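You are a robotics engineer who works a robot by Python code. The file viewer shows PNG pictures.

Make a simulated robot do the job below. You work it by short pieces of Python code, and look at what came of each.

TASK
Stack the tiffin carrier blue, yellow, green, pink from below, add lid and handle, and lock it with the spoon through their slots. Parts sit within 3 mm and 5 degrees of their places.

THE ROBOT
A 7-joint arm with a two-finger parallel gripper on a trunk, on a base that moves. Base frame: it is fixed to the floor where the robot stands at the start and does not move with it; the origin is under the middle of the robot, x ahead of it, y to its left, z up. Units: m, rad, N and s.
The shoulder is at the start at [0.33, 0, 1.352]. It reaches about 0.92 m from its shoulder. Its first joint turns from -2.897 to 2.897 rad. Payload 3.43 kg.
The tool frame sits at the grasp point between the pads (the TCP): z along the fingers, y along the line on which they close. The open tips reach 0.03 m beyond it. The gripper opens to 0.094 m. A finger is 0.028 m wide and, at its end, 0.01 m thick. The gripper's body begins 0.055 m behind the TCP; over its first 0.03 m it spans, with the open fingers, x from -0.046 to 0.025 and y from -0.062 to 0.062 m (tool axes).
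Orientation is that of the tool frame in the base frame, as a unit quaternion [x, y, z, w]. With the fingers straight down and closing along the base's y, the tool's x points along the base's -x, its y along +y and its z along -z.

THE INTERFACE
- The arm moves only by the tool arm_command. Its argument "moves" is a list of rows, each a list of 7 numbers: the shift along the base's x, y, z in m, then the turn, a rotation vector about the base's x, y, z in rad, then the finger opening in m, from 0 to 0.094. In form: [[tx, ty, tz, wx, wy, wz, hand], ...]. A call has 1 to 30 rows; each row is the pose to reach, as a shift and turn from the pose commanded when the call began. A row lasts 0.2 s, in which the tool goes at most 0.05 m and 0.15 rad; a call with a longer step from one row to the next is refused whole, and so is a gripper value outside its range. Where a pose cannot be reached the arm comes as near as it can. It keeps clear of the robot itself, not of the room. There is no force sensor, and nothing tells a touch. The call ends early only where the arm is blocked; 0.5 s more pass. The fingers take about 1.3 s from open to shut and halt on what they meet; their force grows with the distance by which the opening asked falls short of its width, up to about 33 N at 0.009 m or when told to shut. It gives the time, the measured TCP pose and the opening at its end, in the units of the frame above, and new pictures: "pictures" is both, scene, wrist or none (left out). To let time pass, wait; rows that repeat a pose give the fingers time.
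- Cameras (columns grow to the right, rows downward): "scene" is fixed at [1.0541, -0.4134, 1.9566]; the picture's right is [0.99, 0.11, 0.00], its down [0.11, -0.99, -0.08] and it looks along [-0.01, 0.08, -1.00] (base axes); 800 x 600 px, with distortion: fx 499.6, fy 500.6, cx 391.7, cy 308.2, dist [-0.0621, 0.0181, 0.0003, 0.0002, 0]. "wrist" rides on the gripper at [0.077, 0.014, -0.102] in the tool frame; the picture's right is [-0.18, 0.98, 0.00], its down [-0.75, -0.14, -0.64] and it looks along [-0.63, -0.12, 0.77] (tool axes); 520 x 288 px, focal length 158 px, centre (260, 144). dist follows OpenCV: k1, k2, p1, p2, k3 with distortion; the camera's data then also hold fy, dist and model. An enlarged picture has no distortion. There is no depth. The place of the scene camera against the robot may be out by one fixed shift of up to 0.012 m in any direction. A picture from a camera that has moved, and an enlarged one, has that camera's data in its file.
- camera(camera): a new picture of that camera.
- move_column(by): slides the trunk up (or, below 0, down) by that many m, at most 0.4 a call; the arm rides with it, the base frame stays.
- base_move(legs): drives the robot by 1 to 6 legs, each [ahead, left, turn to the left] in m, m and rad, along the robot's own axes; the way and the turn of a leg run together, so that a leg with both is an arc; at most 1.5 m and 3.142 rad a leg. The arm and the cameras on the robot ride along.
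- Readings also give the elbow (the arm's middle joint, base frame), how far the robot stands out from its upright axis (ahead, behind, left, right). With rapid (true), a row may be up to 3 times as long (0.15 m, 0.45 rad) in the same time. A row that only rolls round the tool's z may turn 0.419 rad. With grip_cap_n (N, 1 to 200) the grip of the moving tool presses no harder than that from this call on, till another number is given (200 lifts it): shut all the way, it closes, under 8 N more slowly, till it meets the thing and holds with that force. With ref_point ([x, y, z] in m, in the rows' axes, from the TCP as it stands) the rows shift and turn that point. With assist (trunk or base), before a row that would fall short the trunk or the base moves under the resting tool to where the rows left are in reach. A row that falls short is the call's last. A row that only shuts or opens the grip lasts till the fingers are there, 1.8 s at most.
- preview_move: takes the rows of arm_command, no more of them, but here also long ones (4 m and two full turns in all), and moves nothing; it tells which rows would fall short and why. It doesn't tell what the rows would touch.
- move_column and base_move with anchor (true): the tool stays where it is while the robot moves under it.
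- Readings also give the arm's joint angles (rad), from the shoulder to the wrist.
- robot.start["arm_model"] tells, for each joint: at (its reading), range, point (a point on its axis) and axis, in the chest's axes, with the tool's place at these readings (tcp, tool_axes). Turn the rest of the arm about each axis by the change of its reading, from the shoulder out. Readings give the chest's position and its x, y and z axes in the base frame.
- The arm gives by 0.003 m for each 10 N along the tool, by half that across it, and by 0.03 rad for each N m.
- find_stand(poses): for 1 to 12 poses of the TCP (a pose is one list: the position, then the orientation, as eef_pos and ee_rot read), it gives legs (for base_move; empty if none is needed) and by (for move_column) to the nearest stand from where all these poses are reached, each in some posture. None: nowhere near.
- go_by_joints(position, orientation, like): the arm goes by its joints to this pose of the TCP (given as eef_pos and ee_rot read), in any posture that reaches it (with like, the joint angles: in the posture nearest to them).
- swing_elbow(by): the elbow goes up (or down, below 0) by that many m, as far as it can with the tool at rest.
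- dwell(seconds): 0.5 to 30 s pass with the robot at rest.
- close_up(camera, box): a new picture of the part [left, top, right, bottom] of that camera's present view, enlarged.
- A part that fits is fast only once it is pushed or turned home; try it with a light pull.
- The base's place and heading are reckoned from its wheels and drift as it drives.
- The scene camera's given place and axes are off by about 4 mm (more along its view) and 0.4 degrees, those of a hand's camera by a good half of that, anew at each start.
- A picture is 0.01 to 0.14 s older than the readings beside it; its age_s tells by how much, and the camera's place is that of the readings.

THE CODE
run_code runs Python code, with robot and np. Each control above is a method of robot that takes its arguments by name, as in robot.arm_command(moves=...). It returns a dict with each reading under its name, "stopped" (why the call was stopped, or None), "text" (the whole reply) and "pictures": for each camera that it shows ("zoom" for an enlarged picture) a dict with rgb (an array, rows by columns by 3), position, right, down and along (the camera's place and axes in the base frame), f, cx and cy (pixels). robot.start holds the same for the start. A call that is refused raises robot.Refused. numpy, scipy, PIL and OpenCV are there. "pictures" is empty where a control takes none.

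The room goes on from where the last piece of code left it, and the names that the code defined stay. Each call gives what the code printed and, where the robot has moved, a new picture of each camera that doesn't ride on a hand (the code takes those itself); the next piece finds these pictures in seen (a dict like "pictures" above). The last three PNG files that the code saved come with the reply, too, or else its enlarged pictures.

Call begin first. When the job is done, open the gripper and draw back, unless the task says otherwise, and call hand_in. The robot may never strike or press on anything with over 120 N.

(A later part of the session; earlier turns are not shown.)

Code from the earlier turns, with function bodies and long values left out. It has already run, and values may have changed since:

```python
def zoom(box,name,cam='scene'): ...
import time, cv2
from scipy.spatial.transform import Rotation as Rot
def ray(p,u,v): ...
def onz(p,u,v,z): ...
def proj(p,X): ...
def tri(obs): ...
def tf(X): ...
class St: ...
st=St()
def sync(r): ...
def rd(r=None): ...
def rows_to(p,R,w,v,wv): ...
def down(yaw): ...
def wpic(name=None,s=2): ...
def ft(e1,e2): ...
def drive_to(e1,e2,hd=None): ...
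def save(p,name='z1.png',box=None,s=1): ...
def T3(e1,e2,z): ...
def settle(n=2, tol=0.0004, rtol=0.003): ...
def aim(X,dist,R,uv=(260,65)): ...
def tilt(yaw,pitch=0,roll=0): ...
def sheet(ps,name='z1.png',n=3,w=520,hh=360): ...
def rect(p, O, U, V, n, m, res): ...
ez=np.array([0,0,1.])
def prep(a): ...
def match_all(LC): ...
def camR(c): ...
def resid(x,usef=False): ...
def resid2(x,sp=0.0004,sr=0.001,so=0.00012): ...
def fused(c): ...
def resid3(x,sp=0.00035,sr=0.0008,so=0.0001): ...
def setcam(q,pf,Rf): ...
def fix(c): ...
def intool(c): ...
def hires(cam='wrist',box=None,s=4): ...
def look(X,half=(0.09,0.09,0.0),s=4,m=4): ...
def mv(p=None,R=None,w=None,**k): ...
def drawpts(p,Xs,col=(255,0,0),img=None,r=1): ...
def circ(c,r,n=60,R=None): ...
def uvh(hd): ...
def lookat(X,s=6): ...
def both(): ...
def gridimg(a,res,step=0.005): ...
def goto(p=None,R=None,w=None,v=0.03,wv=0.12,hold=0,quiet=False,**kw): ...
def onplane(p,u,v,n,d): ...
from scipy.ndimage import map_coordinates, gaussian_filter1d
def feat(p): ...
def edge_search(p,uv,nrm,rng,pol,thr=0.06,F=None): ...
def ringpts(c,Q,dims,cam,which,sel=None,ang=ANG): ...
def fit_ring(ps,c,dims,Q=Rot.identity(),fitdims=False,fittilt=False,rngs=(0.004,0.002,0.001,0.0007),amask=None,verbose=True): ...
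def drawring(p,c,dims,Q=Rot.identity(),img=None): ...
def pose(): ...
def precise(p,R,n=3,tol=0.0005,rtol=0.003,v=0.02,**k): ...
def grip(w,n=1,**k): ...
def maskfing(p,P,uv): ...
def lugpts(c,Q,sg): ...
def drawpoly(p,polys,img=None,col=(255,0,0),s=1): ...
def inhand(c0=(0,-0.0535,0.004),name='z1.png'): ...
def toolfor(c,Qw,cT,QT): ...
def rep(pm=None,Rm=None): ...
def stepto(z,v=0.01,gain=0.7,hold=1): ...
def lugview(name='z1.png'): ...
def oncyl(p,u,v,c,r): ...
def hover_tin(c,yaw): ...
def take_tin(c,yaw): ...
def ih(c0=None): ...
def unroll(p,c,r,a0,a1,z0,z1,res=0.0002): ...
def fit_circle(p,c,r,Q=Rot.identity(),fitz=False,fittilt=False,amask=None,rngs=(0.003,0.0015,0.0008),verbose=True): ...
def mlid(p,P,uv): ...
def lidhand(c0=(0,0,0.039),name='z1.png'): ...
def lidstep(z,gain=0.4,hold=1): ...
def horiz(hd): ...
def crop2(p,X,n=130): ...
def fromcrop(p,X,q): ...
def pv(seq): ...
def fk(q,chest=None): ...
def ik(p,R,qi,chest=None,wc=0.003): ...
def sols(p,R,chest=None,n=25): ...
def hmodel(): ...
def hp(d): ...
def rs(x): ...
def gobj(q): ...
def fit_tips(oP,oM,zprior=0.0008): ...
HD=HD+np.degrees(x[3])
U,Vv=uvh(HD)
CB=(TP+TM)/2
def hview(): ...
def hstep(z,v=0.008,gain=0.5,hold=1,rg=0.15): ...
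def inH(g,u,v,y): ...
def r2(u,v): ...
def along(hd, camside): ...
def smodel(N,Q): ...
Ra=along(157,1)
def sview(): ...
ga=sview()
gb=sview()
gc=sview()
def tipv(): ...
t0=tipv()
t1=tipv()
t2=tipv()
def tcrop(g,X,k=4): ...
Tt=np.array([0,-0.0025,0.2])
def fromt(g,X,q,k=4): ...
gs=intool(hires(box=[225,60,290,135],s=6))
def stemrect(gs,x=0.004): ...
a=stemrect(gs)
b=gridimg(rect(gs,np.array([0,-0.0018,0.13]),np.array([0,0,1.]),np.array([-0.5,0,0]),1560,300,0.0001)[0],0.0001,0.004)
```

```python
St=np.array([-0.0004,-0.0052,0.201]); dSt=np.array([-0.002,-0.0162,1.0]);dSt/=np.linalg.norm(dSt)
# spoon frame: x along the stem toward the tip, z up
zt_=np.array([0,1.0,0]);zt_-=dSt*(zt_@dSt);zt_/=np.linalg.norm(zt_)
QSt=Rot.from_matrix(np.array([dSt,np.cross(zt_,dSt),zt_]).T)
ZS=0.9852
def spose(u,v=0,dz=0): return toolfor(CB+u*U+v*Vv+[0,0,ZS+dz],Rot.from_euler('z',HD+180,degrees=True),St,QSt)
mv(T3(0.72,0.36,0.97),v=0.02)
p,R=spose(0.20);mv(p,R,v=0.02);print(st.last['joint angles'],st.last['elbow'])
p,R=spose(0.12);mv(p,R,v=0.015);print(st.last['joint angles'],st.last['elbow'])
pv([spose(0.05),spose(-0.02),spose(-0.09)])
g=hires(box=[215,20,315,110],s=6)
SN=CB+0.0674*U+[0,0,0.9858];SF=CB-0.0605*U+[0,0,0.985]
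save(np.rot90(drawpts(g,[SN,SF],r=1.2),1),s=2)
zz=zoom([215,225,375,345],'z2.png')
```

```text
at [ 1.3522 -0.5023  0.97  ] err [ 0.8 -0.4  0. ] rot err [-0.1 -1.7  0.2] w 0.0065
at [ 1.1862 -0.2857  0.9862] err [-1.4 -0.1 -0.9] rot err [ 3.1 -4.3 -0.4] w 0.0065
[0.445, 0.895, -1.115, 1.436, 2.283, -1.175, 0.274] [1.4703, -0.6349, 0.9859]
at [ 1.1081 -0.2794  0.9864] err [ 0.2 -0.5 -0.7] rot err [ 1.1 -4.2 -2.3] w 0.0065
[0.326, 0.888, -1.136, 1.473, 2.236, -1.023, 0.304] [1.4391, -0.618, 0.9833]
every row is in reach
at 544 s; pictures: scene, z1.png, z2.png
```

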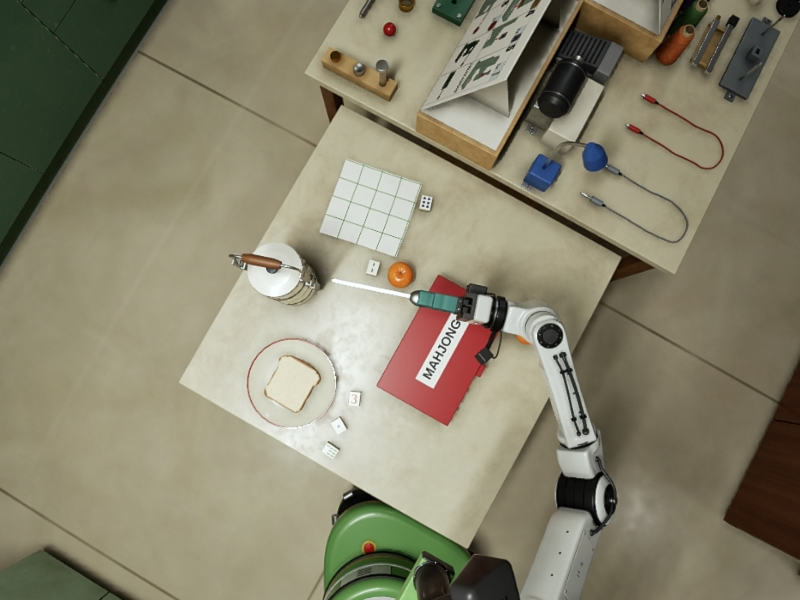

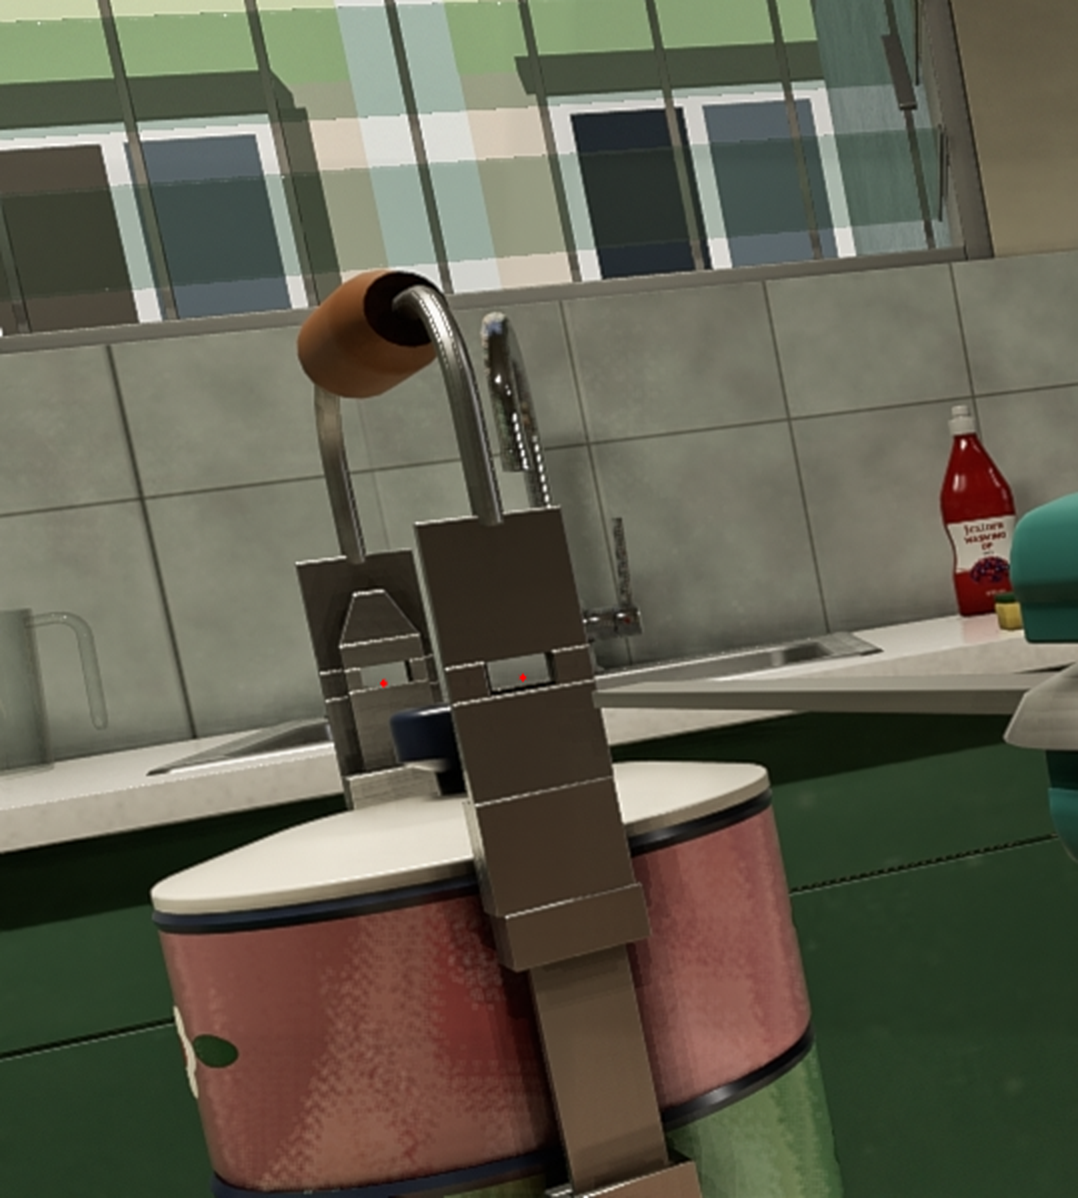

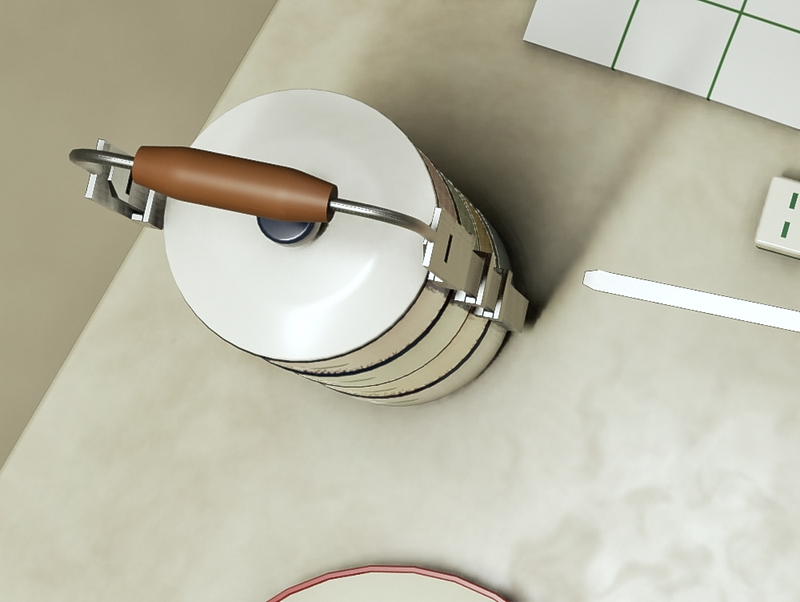

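```python
def sceneshot(): return hires('scene',box=[225,225,425,325],s=6)
sc=sceneshot();print(sc['rgb'].shape)
n_=onz(zz,448,248,0.986);f_=onz(zz,130,185,0.986);print(n_,f_,np.linalg.norm(n_-f_))
dsc=(n_-f_)/np.linalg.norm(n_-f_);HDs=np.degrees(np.arctan2(dsc[1],dsc[0]));print(HDs)
Us,Vs=uvh(HDs);Cs=n_-0.0674*Us
def srect(sc,u,n=520,m=400,res=0.00008,step=0.002): return gridimg(rect(sc,Cs+u*Us,Us,-Vs,n,m,res)[0],res,step)
sheet([srect(sc,u) for u in(-0.0605,0.0,0.0674,0.125,0.2,0.27)],n=3,w=520,hh=400)
```

```text
(606, 1205, 3)
[ 0.8671 -0.2885  0.986 ] [ 0.7385 -0.2774  0.986 ] 0.1291129634161722
-4.943141726208914
at 544 s; pictures: z1.png
```

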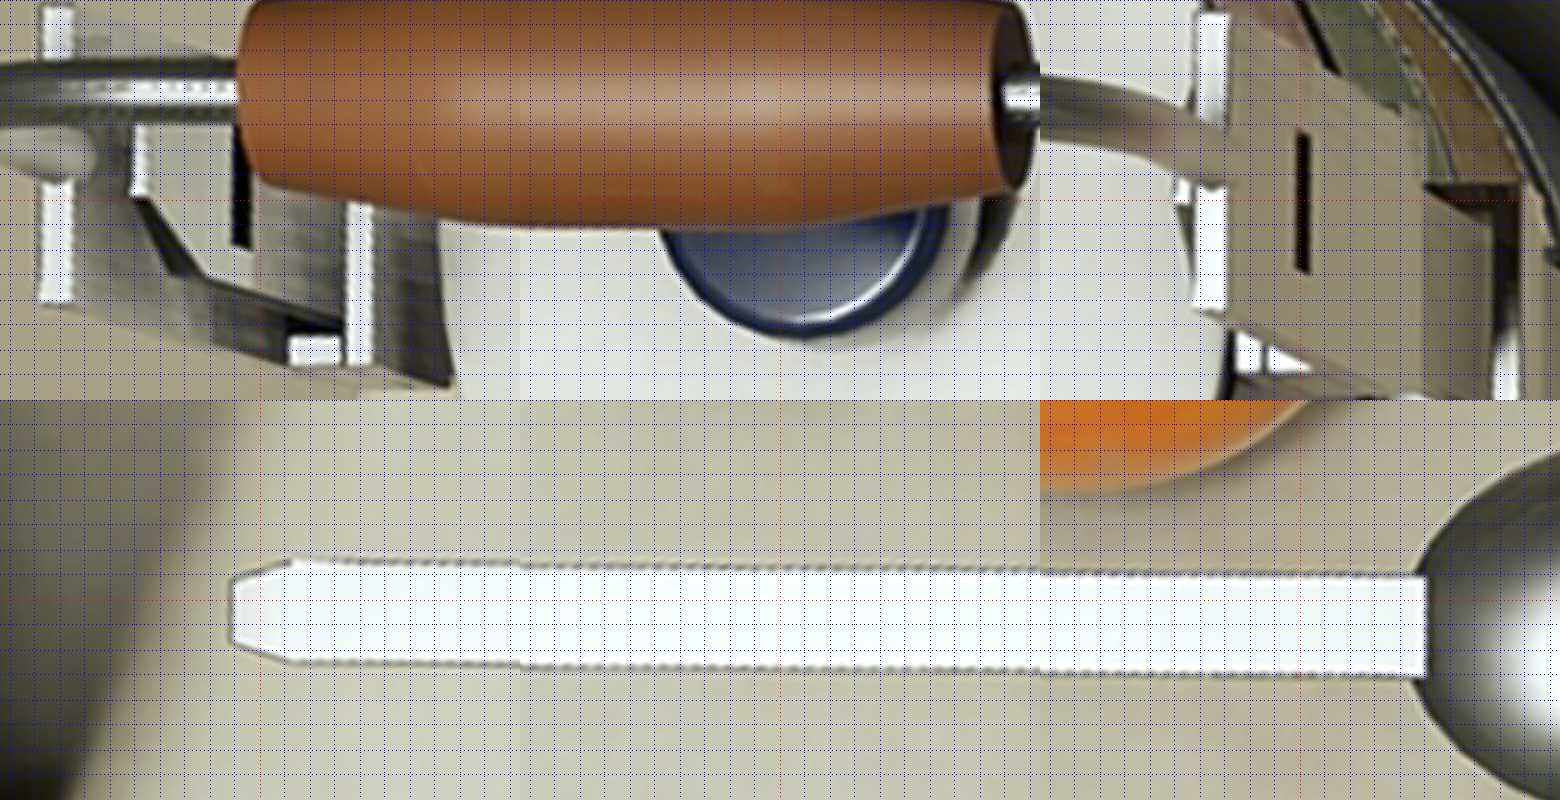

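```python
Cs=Cs+0.00072*Vs+0.0003*Us;HDs-=0.35;Us,Vs=uvh(HDs)
pm,Rm=pose();tip=pm+Rm.apply(St);dw=Rm.apply(dSt)
print('tip',(tip-CB)@U,(tip-CB)@Vv,tip[2],'dir',dw@Vv,dw[2])
# scene says: tip at u=0.1214, v=-0.85 mm; stem heading 2.2 mrad off (neck farther to -V)
hd_stem=np.degrees(np.arctan2(-dw[1],-dw[0]));HDn=hd_stem+np.degrees(0.0022);print(HD,HDn)
HD=0.5*(HD+HDn);U,Vv=uvh(HD)
CBn=tip-0.1214*U+0.00085*Vv;CBn[2]=0;print(CBn-CB);CB=CBn
def wplanes(name='z1.png',box=None):
    g=hires(box=box or [235,35,285,110],s=6)
    tip=g['tp']+g['tR'].apply(St);d=g['tR'].apply(dSt);Qs=g['tR']*QSt;ims=[]
    for u in(0.0674,-0.0605):
        X=tip+d*(u-(tip-CB)@U)/(d@U)
        a=gridimg(rect(g,X,Qs.apply([0,-1,0]),Qs.apply([0,0,-1]),720,480,0.00005)[0],0.00005,0.002)
        a=(255*(a/255.)**0.7).astype(np.uint8)
        cv2.rectangle(a,(360-80,240-22),(360+80,240+22),(0,255,0),1);ims.append(a)
        print('axis at u=%.3f: v %.1f z %.4f'%(u,(X-CB)@Vv*1000,X[2]))
    print('tip u %.4f'%((tip-CB)@U))
    sheet(ims,name,n=2,w=730,hh=480);return g
g=wplanes()
```

```text
tip 0.11938199136804165 3.863128059258261e-05 0.9829455777461945 dir 0.002324171306882834 -0.004081823706463765
-4.796381108175038 -4.803496829252935
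[-0.0019  0.0011  0.    ]
axis at u=0.067: v -0.7 z 0.9827
axis at u=-0.060: v -0.4 z 0.9822
tip u 0.1214
at 544 s; pictures: z1.png
```

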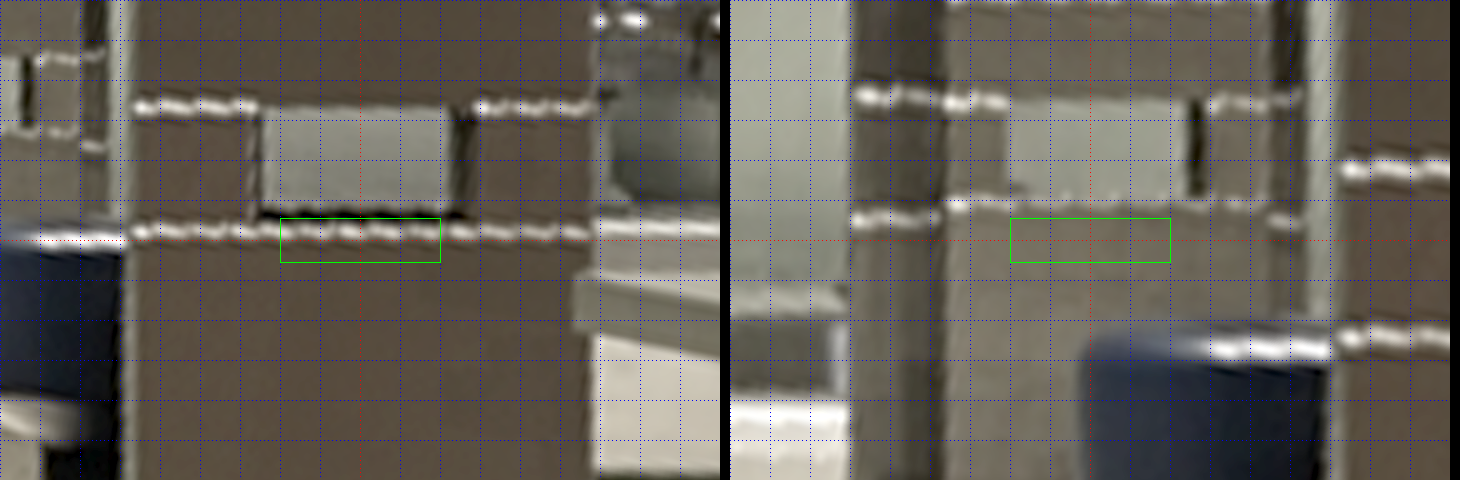

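```python
ZS=0.9865
def seam(g,X,Qs,v0,v1,gap,zr=0.007):
    res=0.00005;n=int((v1-v0)/res)
    a=rect(g,X+Qs.apply([0,-(v0+v1)/2,0]),Qs.apply([0,-1,0]),Qs.apply([0,0,-1]),n,481,res)[0].astype(float).mean((1,2))
    a=gaussian_filter1d(a,2)-gaussian_filter1d(a,14);k=int(round(gap/res/2))
    s=np.minimum(a[:-2*k],a[2*k:]);zz_=(240-(np.arange(len(s))+k))*res;s[np.abs(zz_)>zr]=-99
    i=s.argmax();return zz_[i],s[i]
def stemedges(sc,u0,u1):
    a=rect(sc,Cs+(u0+u1)/2*Us,Us,Vs,int((u1-u0)/0.0002),321,0.00005)[0].astype(float).mean((1,2))
    d=np.abs(gaussian_filter1d(a,2.5,order=1));k=82
    s=np.minimum(d[:-2*k],d[2*k:])+0.3*(d[:-2*k]+d[2*k:]);i=s.argmax();return (i+k-160)*0.00005,s[i]
def meas(name=None,scene=True):
    g=hires(box=[232,35,290,130],s=6)
    tip=g['tp']+g['tR'].apply(St);d=g['tR'].apply(dSt);Qs=g['tR']*QSt;ut=(tip-CB)@U;o={'u':ut};ims=[]
    Xn=tip+d*(0.0674-ut)/(d@U);Xf=tip+d*(-0.0605-ut)/(d@U)
    zn,sn=seam(g,Xn,Qs,-0.0105,-0.0075,0.0062);zf,sf=seam(g,Xf,Qs,-0.007,-0.005,0.005)
    o['zn']=zn+0.0004;o['zf']=zf
    txt='tip u %.4f | slot above axis: near %.2f (%d) far %.2f (%d) | kin v n %.1f f %.1f z n %.4f f %.4f'%(ut,o['zn']*1000,sn,zf*1000,sf,(Xn-CB)@Vv*1000,(Xf-CB)@Vv*1000,Xn[2],Xf[2])
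    if scene:
        sc=hires('scene',box=[225,228,358,328],s=6) if ut<0.02 else sceneshot()
        ua=max(ut+0.01,0.088);ub=0.0674+(ut+0.155-0.0674)*1.017-0.006
        if ub-ua>0.025:
            va,sa=stemedges(sc,ua,ua+0.012);vb,sb=stemedges(sc,ub-0.012,ub)
            sl=(vb-va)/(ub-ua-0.012);o['vn']=va+sl*(0.064-ua-0.006);o['vf']=va+sl*(-0.062-ua-0.006);o['va']=va
            txt+=' | scene v: %.2f %.2f (%d %d) -> near %.2f far %.2f'%(va*1000,vb*1000,sa,sb,o['vn']*1000,o['vf']*1000)
        o['sc']=sc
    print(txt)
    if name:
        for X in(Xn,Xf):
            a=rect(g,X,Qs.apply([0,-1,0]),Qs.apply([0,0,-1]),720,400,0.00005)[0];a=gridimg((255*(a/255.)**0.7).astype(np.uint8),0.00005,0.002)
            cv2.rectangle(a,(360-80,200-22),(360+80,200+22),(0,255,0),1);ims.append(a)
        if scene: ims+=[srect(sc,-0.045,720),srect(sc,0.08,720)]
        sheet(ims,name,n=2,w=730,hh=405)
    o['g']=g;return o
m=meas()
def sgo(u,v=0.006,hold=1):
    p,R=spose(u); R2=Rot.from_rotvec(st.roff)*R
    # offsets act at the tip
    tip=CB+u*U+[0,0,ZS]+st.off
    goto(tip-R2.apply(St),R2,v=v,hold=hold,quiet=True)
def corr(m,gain=0.7,rg=0.5):
    # move the stem's line onto the slots' line; the offset is kept at the tip
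    u=m['u'];f=(u+0.0605)/0.1279
    st.off=st.off+gain*(m['zf']+f*(m['zn']-m['zf']))*ez
    st.roff=st.roff+rg*(m['zf']-m['zn'])/0.128*Vv
    if 'vn' in m:
        st.off=st.off-gain*(m['vf']+f*(m['vn']-m['vf']))*Vv
        st.roff=st.roff-rg*(m['vn']-m['vf'])/0.126*ez
st.off=np.array([0,0,0.0025]);st.roff=0.003*Vv
for u in(0.11,0.10,0.092):
    sgo(u);m=meas('z1.png');corr(m)
```

```text
tip u 0.1214 | slot above axis: near 3.95 (70) far 4.35 (50) | kin v n -0.7 f -0.4 z n 0.9827 f 0.9822 | scene v: -1.20 -0.75 (10 8) -> near -1.45 far -1.89
tip u 0.1094 | slot above axis: near 0.65 (71) far 1.05 (53) | kin v n -1.1 f -1.1 z n 0.9861 f 0.9857 | scene v: -0.65 0.00 (9 8) -> near -0.96 far -1.58
tip u 0.1000 | slot above axis: near 0.45 (66) far 0.95 (40) | kin v n -0.6 f -0.6 z n 0.9863 f 0.9858 | scene v: 0.80 0.45 (14 9) -> near 0.94 far 1.28
tip u 0.0910 | slot above axis: near -1.05 (67) far -1.65 (55) | kin v n -0.4 f -0.3 z n 0.9870 f 0.9875 | scene v: -0.25 -0.10 (19 10) -> near -0.30 far -0.44
at 546 s; pictures: scene, z1.png
```

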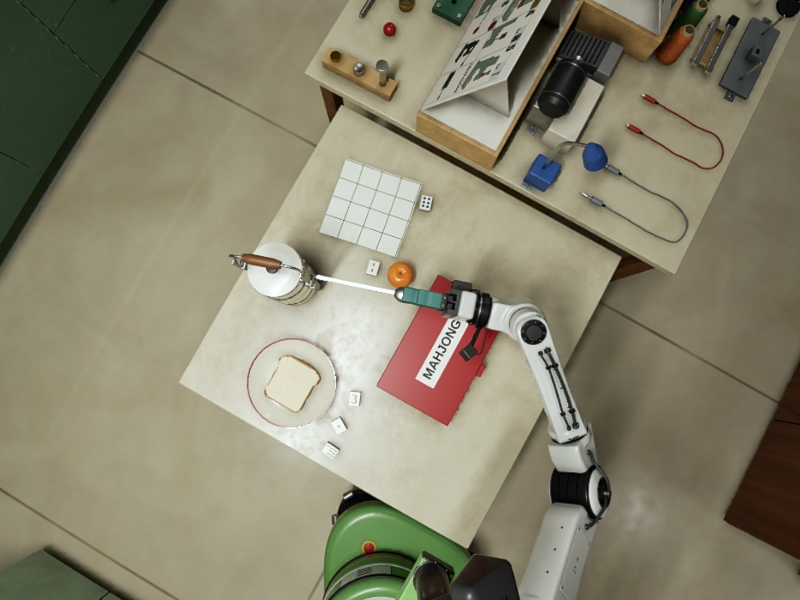

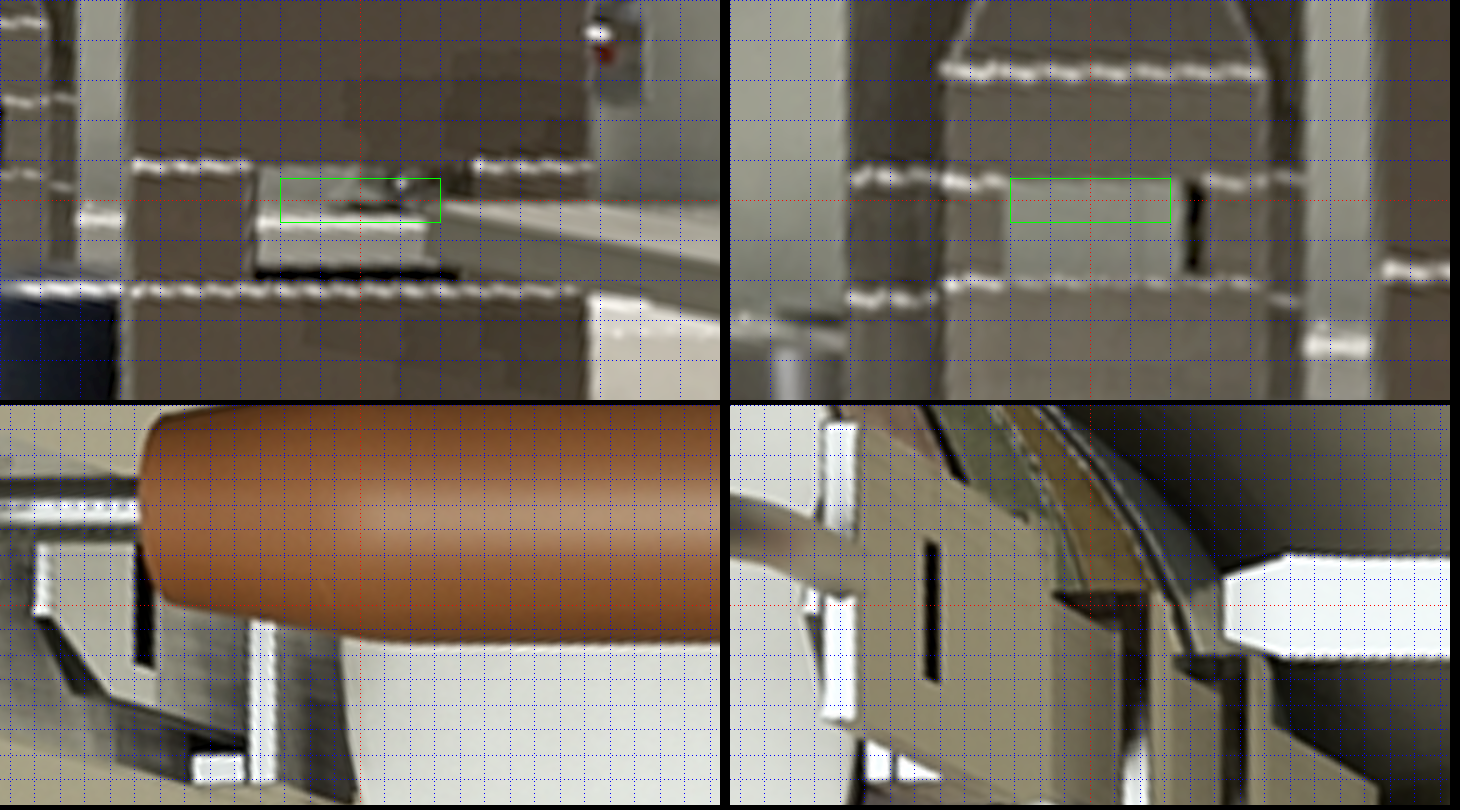

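```python
for u in(0.085,0.080,0.075):
    sgo(u,v=0.003,hold=2);m=meas();corr(m,0.6,0.0)
sgo(0.071,v=0.003,hold=2);m=meas('z1.png')
```

```text
tip u 0.0843 | slot above axis: near -0.35 (64) far -0.90 (56) | kin v n -0.7 f -0.7 z n 0.9875 f 0.9879 | scene v: 0.05 0.15 (23 7) -> near 0.02 far -0.07
tip u 0.0798 | slot above axis: near -1.05 (62) far -1.55 (45) | kin v n -0.6 f -0.5 z n 0.9892 f 0.9898 | scene v: -0.15 -0.05 (25 7) -> near -0.17 far -0.27
tip u 0.0753 | slot above axis: near 0.20 (63) far -0.35 (53) | kin v n -1.6 f -1.6 z n 0.9865 f 0.9870 | scene v: -0.25 -0.20 (21 9) -> near -0.26 far -0.31
tip u 0.0710 | slot above axis: near -0.80 (31) far -1.35 (47) | kin v n -0.3 f -0.2 z n 0.9877 f 0.9884 | scene v: 0.60 0.70 (22 9) -> near 0.58 far 0.47
at 550 s; pictures: scene, z1.png
```

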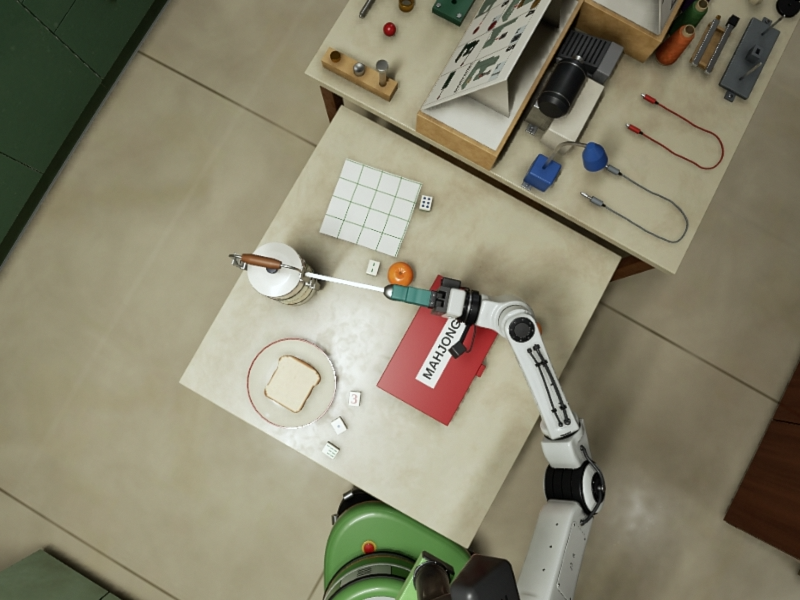

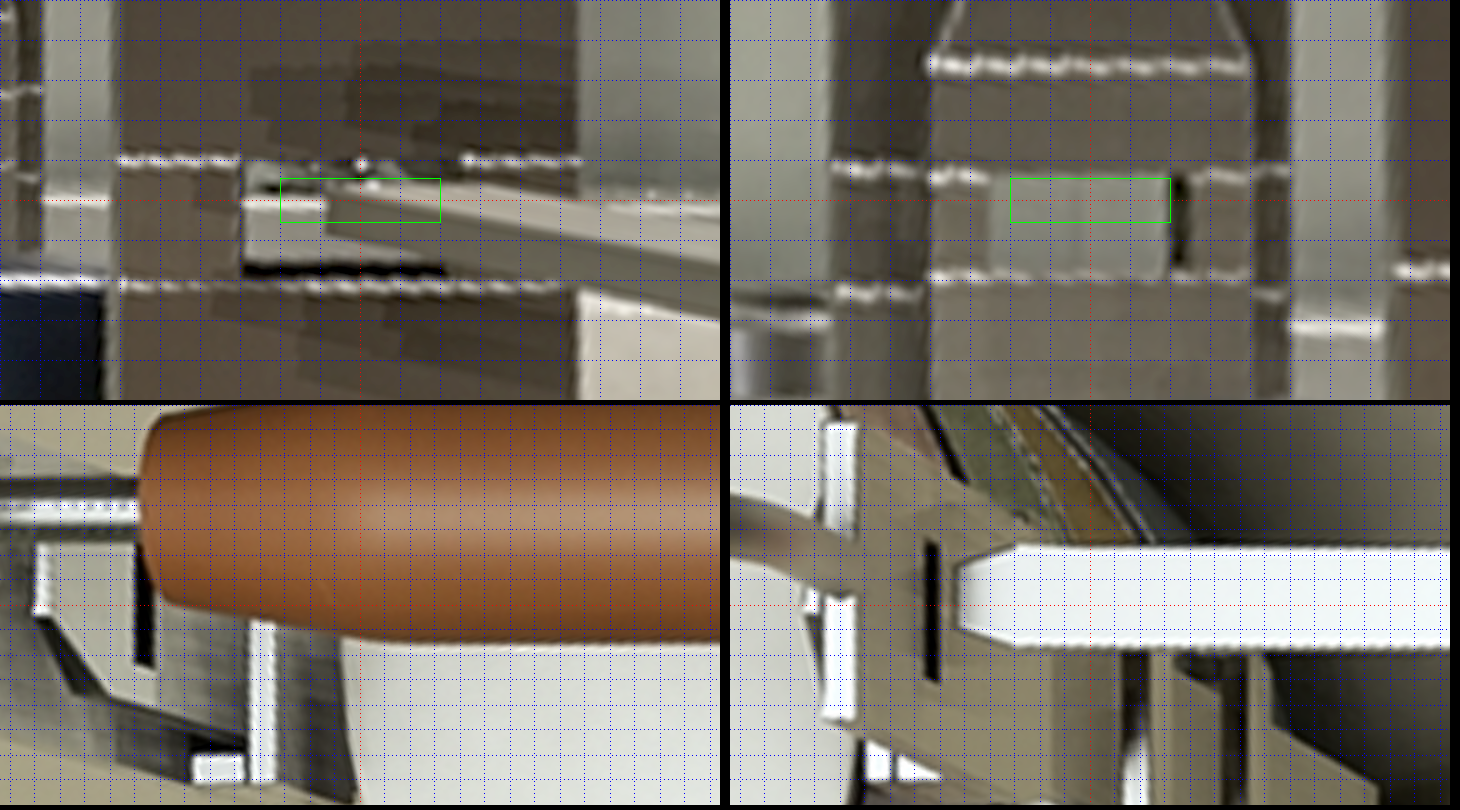

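```python
print(m)
print(st.off,st.roff)
print(pose())
```

```text
{'u': np.float64(0.07103681949175338), 'zn': np.float64(-0.0008000000000000001), 'zf': np.float64(-0.00135), 'vn': np.float64(0.000575556824783801), 'vf': np.float64(0.00047289548887576515), 'va': np.float64(0.0006000000000000001), 'sc': {'position': array([ 1.0541, -0.4134,  1.9566]), 'right': array([0.9939, 0.1102, 0.    ]), 'down': array([ 0.1099, -0.9907, -0.0799]), 'along': array([-0.0088,  0.0794, -0.9968]), 'rgb': array([[[163, 157, 130],
        [163, 157, 129],
        [162, 155, 128],
        ...,
        [  0,   0,   0],
        [  0,   0,   0],
        [  0,   0,   0]],

       [[163, 158, 130],
        [162, 156, 129],
        [162, 155, 129],
        ...,
        [  0,   0,   0],
        [  0,   0,   0],
        [  0,   0,   0]],

       [[162, 156, 129],
        [161, 155, 128],
        [163, 156, 130],
        ...,
        [  0,   0,   0],
        [  0,   0,   0],
        [  0,   0,   0]],

       ...,

       [[207, 208, 189],
        [206, 206, 187],
        [206, 206, 187],
        ...,
        [182,  87,  85],
        [182,  86,  85],
        [181,  86,  85]],

       [[206, 207, 188],
        [206, 206, 187],
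        [206, 206, 187],
        ...,
        [181,  87,  85],
        [182,  86,  84],
        [181,  86,  84]],

       [[207, 207, 187],
        [205, 206, 187],
        [205, 205, 186],
        ...,
        [181,  88,  86],
        [182,  87,  84],
        [181,  86,  83]]], shape=(606, 1205, 3), dtype=uint8), 'f': 2988.2, 'cx': 1005.9087579671533, 'cy': 503.15592351532723, 'cam': 'scene', 'tcp': array([ 1.0585, -0.2743,  0.9881]), 'R': Rotation.from_matrix(array([[-0.082 ,  0.0198, -0.9964],
                            [-0.9966, -0.0048,  0.0819],
                            [-0.0032,  0.9998,  0.0201]])), 'cmdp': array([ 1.0572, -0.2738,  0.9894]), 'cmdR': Rotation.from_matrix(array([[-0.0834,  0.0203, -0.9963],
                            [-0.9965, -0.0017,  0.0834],
                            [-0.    ,  0.9998,  0.0204]]))}, 'g': {'position': array([ 1.1554, -0.3612,  1.0012]), 'right': array([0.0359, 0.1774, 0.9835]), 'down': array([ 0.6964,  0.7014, -0.1519]), 'along': array([-0.7168,  0.6903, -0.0984]), 'rgb': array([[[39, 62, 38],
        [40, 61, 38],
        [42, 61, 39],
        ...,
        [98, 95, 78],
        [97, 94, 77],
        [97, 94, 76]],

       [[40, 62, 38],
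        [42, 62, 39],
        [42, 59, 38],
        ...,
        [97, 95, 77],
        [96, 93, 76],
        [97, 94, 76]],

       [[41, 60, 39],
        [43, 59, 39],
        [49, 63, 44],
        ...,
        [98, 95, 77],
        [97, 94, 76],
        [98, 95, 77]],

       ...,

       [[29, 46, 28],
        [30, 45, 27],
        [29, 45, 27],
        ...,
        [65, 21, 17],
        [55,  3,  1],
        [57,  3,  1]],

       [[29, 44, 28],
        [29, 45, 27],
        [29, 45, 27],
        ...,
        [64, 20, 16],
        [55,  4,  2],
        [59,  4,  3]],

       [[29, 44, 27],
        [28, 44, 26],
        [29, 45, 27],
        ...,
        [59, 12,  9],
        [58,  5,  5],
        [59,  5,  3]]], shape=(569, 520, 3), dtype=uint8), 'f': 946.6, 'cx': 167.9, 'cy': 653.8, 'cam': 'wrist', 'tcp': array([ 1.0585, -0.2743,  0.9881]), 'R': Rotation.from_matrix(array([[-0.082 ,  0.0198, -0.9964],
                            [-0.9966, -0.0048,  0.0819],
                            [-0.0032,  0.9998,  0.0201]])), 'cmdp': array([ 1.0572, -0.2738,  0.9894]), 'cmdR': Rotation.from_matrix(array([[-0.0834,  0.0203, -0.9963],
                            [-0.9965, -0.0017,  0.0834],
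                            [-0.    ,  0.9998,  0.0204]])), 'tp': array([ 1.0572, -0.2742,  0.9886]), 'tR': Rotation.from_matrix(array([[-0.0821,  0.0212, -0.9964],
                            [-0.9966, -0.0045,  0.082 ],
                            [-0.0028,  0.9998,  0.0215]]))}}
[0.     0.0004 0.0018] [ 0.0003  0.0042 -0.0017]
(array([ 1.0572, -0.2742,  0.9886]), Rotation.from_matrix(array([[-0.0821,  0.0212, -0.9964],
                            [-0.9966, -0.0045,  0.082 ],
                            [-0.0028,  0.9998,  0.0215]])))
at 550 s; pictures: none, as the robot has not moved
```

```python
corr(m,0.7,0.0)
sgo(0.070,v=0.003,hold=2); m=meas('z1.png')
print(st.off,st.roff)
```

```text
tip u 0.0687 | slot above axis: near 0.00 (36) far -0.60 (50) | kin v n -1.0 f -1.0 z n 0.9873 f 0.9879 | scene v: -0.05 0.05 (21 9) -> near -0.07 far -0.18
[-0.     -0.0001  0.0013] [ 0.0003  0.0042 -0.0017]
at 551 s; pictures: scene, z1.png
```

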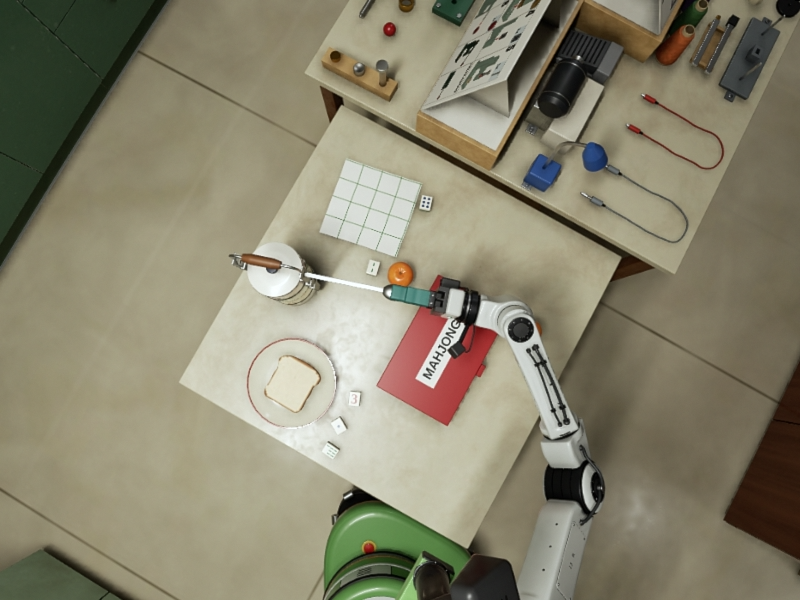

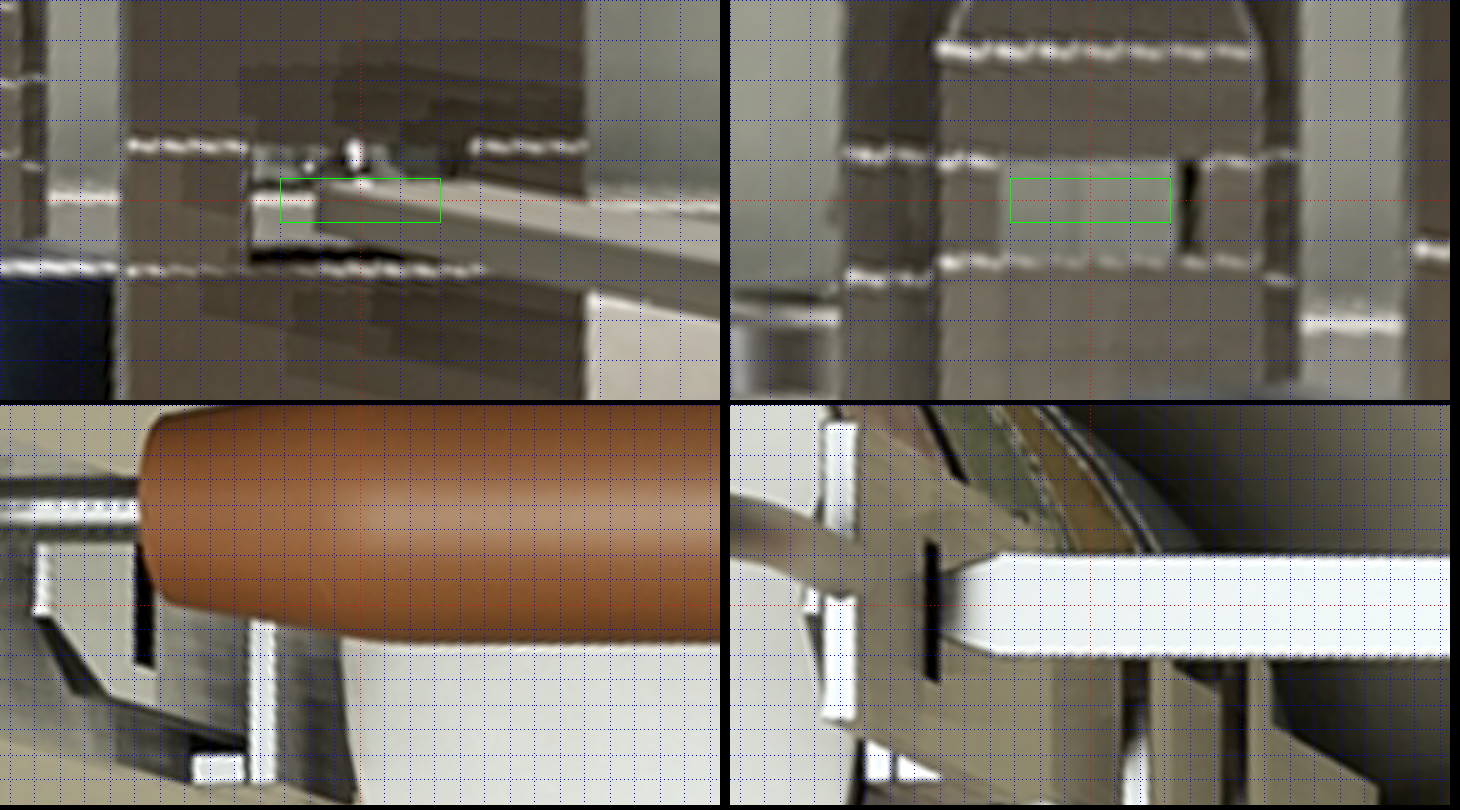

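```python
corr(m,0.5,0.0)
sgo(0.066,v=0.003,hold=2); m=meas('z1.png')
print(st.off,st.roff)
```

```text
tip u 0.0633 | slot above axis: near 0.10 (22) far -0.45 (57) | kin v n -2.1 f -2.1 z n 0.9870 f 0.9876 | scene v: -0.50 -0.40 (21 8) -> near -0.53 far -0.64
[-0.     -0.      0.0013] [ 0.0003  0.0042 -0.0017]
at 552 s; pictures: scene, z1.png
```

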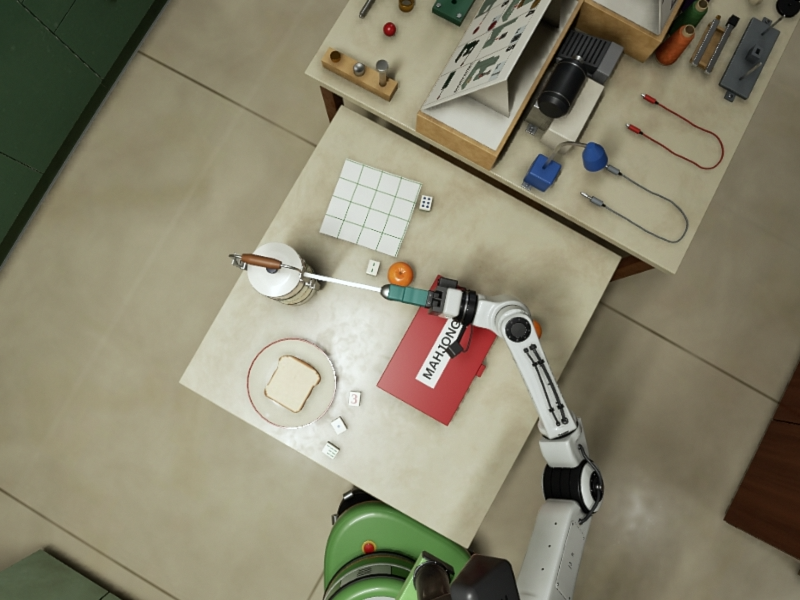

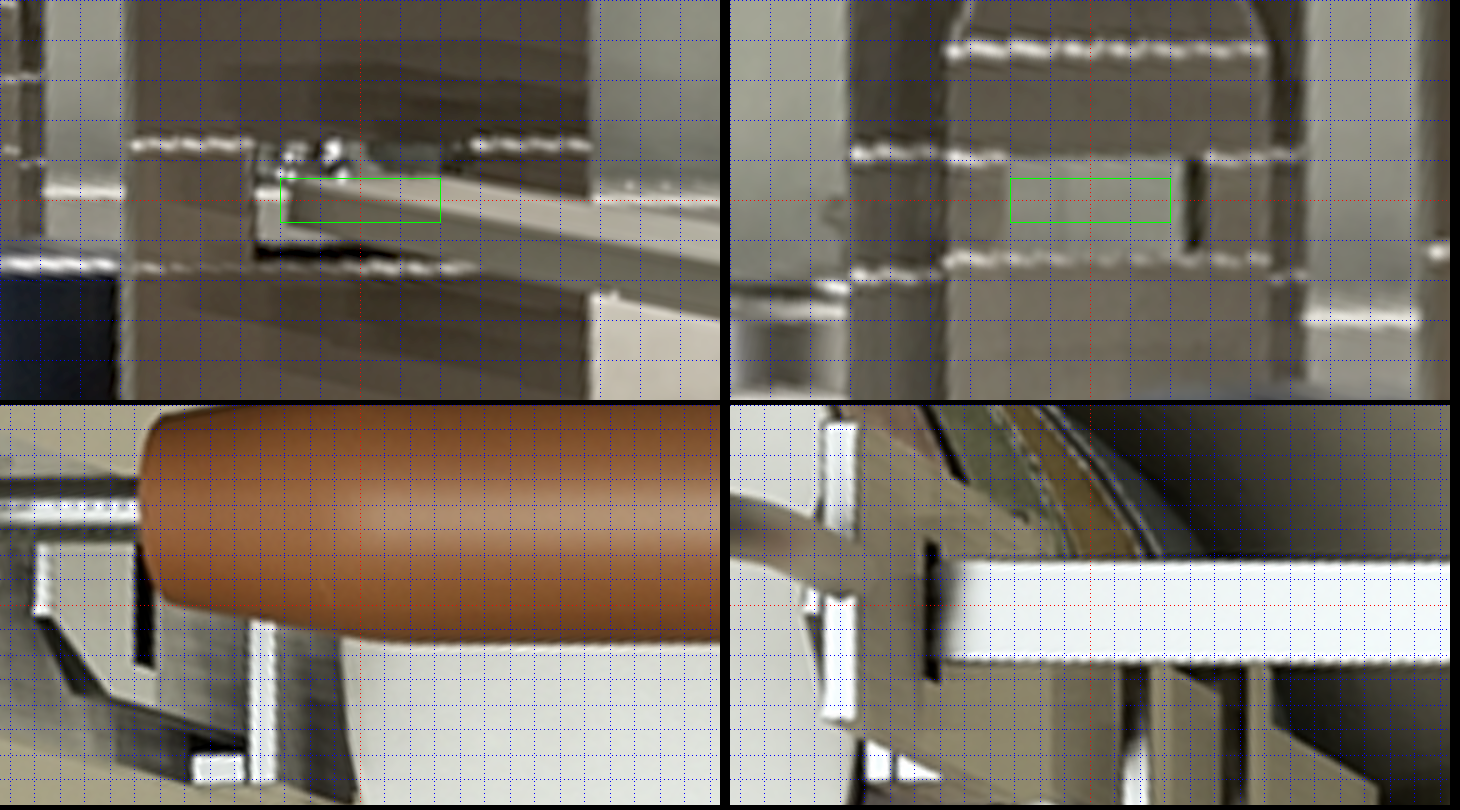

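```python
corr(m,0.7,0.0)
sgo(0.061,v=0.003,hold=2); m=meas('z1.png')
print(st.off,st.roff)
```

```text
tip u 0.0603 | slot above axis: near 0.15 (21) far -0.35 (43) | kin v n 0.7 f 0.7 z n 0.9864 f 0.9869 | scene v: 0.70 0.20 (21 9) -> near 0.83 far 1.40
[0.     0.0004 0.0013] [ 0.0003  0.0042 -0.0017]
at 553 s; pictures: scene, z1.png
```

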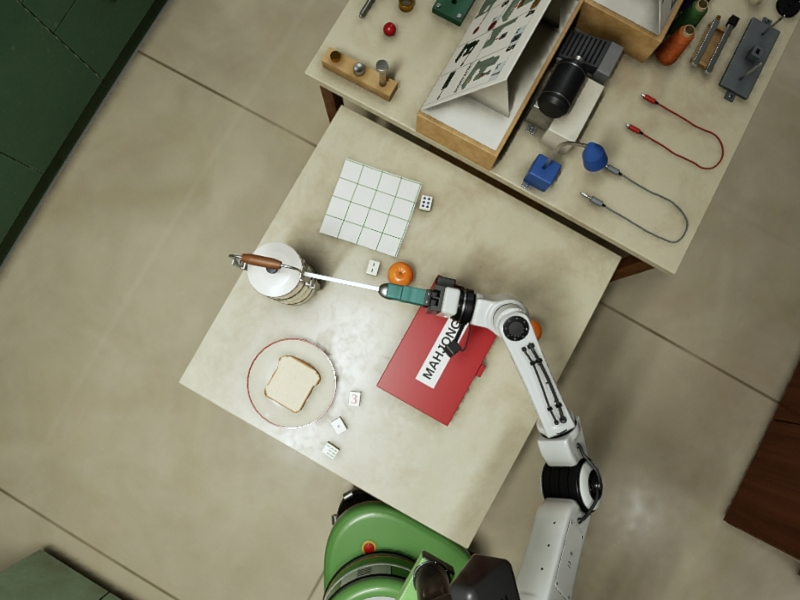

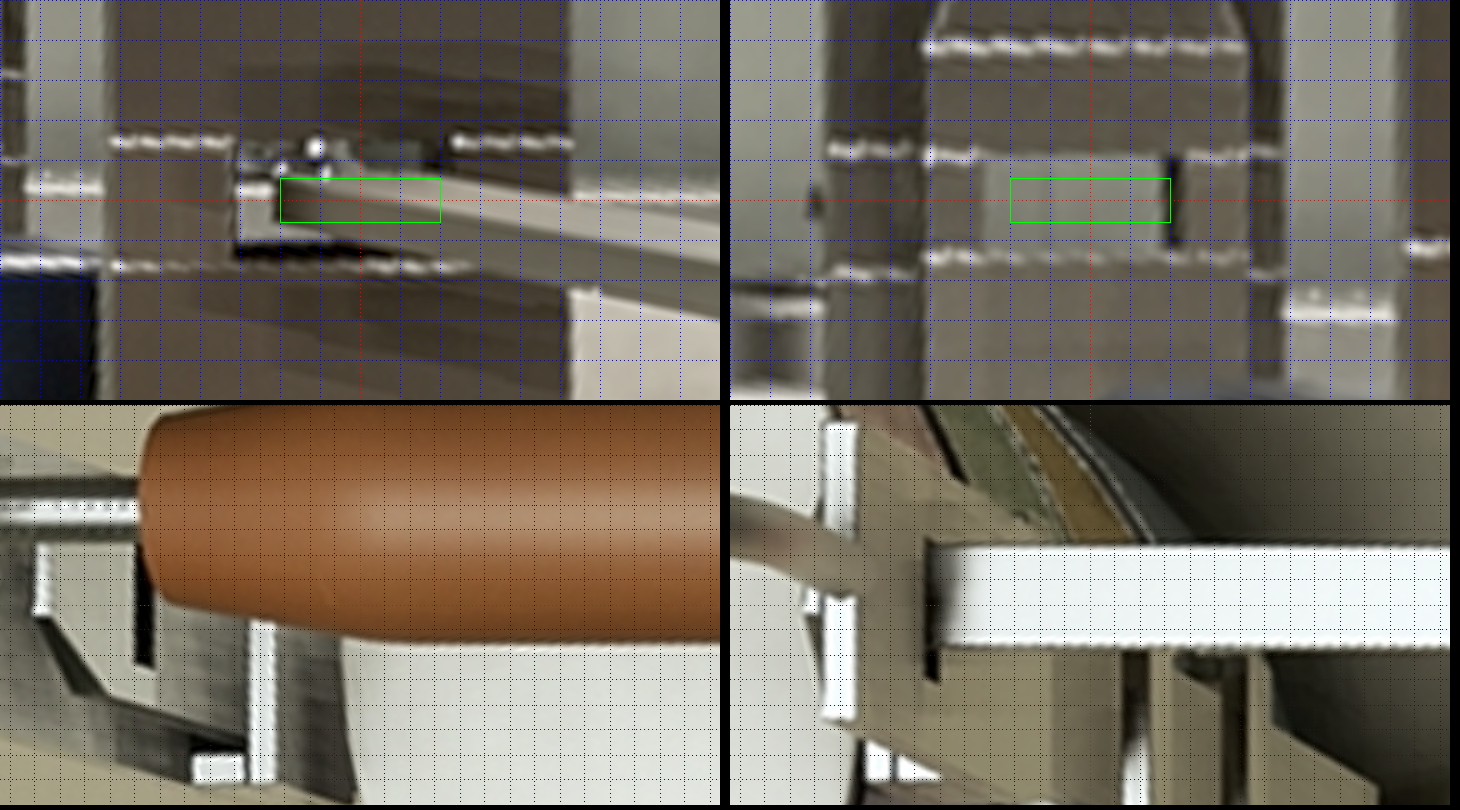

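```python
corr(m,0.4,0.0)
sgo(0.054,v=0.003,hold=2); m=meas('z1.png')
print(st.off,st.roff)
```

```text
tip u 0.0531 | slot above axis: near 0.35 (19) far -0.05 (43) | kin v n -0.7 f -0.5 z n 0.9863 f 0.9869 | scene v: 0.15 0.10 (21 10) -> near 0.16 far 0.22
[0.     0.     0.0014] [ 0.0003  0.0042 -0.0017]
at 554 s; pictures: scene, z1.png
```

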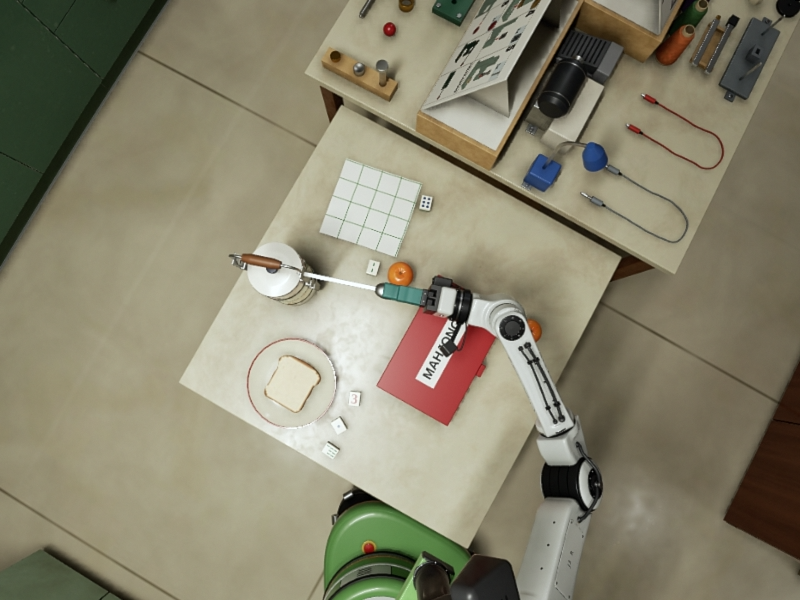

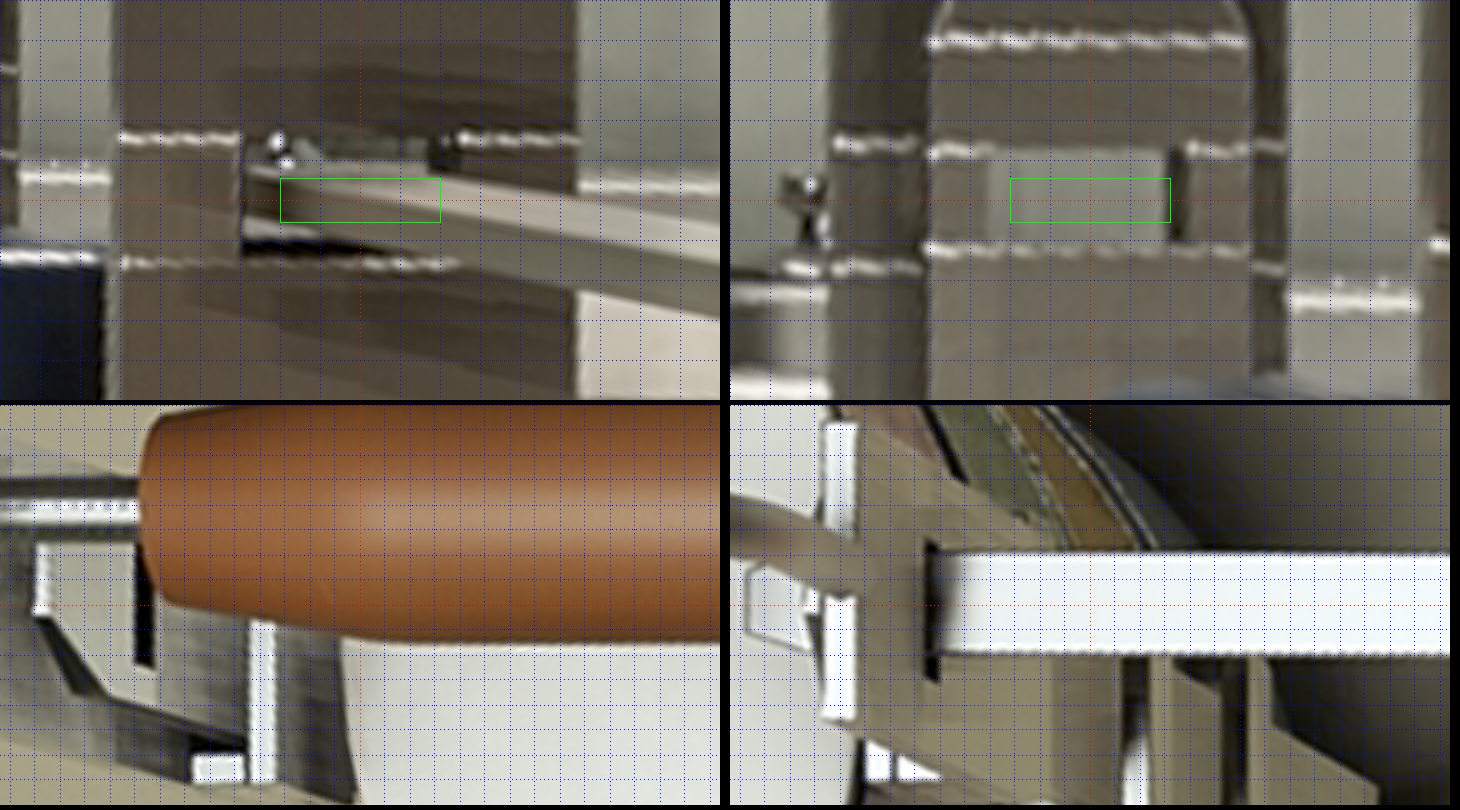

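```python
for u in (0.044,0.034,0.024):
    corr(m,0.4,0.0)
    sgo(u,v=0.004,hold=2); m=meas('z1.png')
    if abs(m['zn'])>0.0013 or abs(m.get('vn',0))>0.0014: break
print(st.off,st.roff)
```

```text
tip u 0.0436 | slot above axis: near 0.20 (22) far -0.15 (52) | kin v n -0.8 f -0.6 z n 0.9874 f 0.9878 | scene v: 0.00 0.05 (21 8) -> near -0.02 far -0.08
tip u 0.0341 | slot above axis: near 0.50 (25) far 0.10 (51) | kin v n -0.6 f -0.4 z n 0.9872 f 0.9875 | scene v: 0.05 0.05 (22 10) -> near 0.05 far 0.05
tip u 0.0234 | slot above axis: near 1.20 (33) far 0.80 (59) | kin v n -1.9 f -1.6 z n 0.9863 f 0.9868 | scene v: -0.95 -1.60 (21 8) -> near -0.69 far 0.42
[-0.     -0.0001  0.0017] [ 0.0003  0.0042 -0.0017]
at 557 s; pictures: scene, z1.png
```

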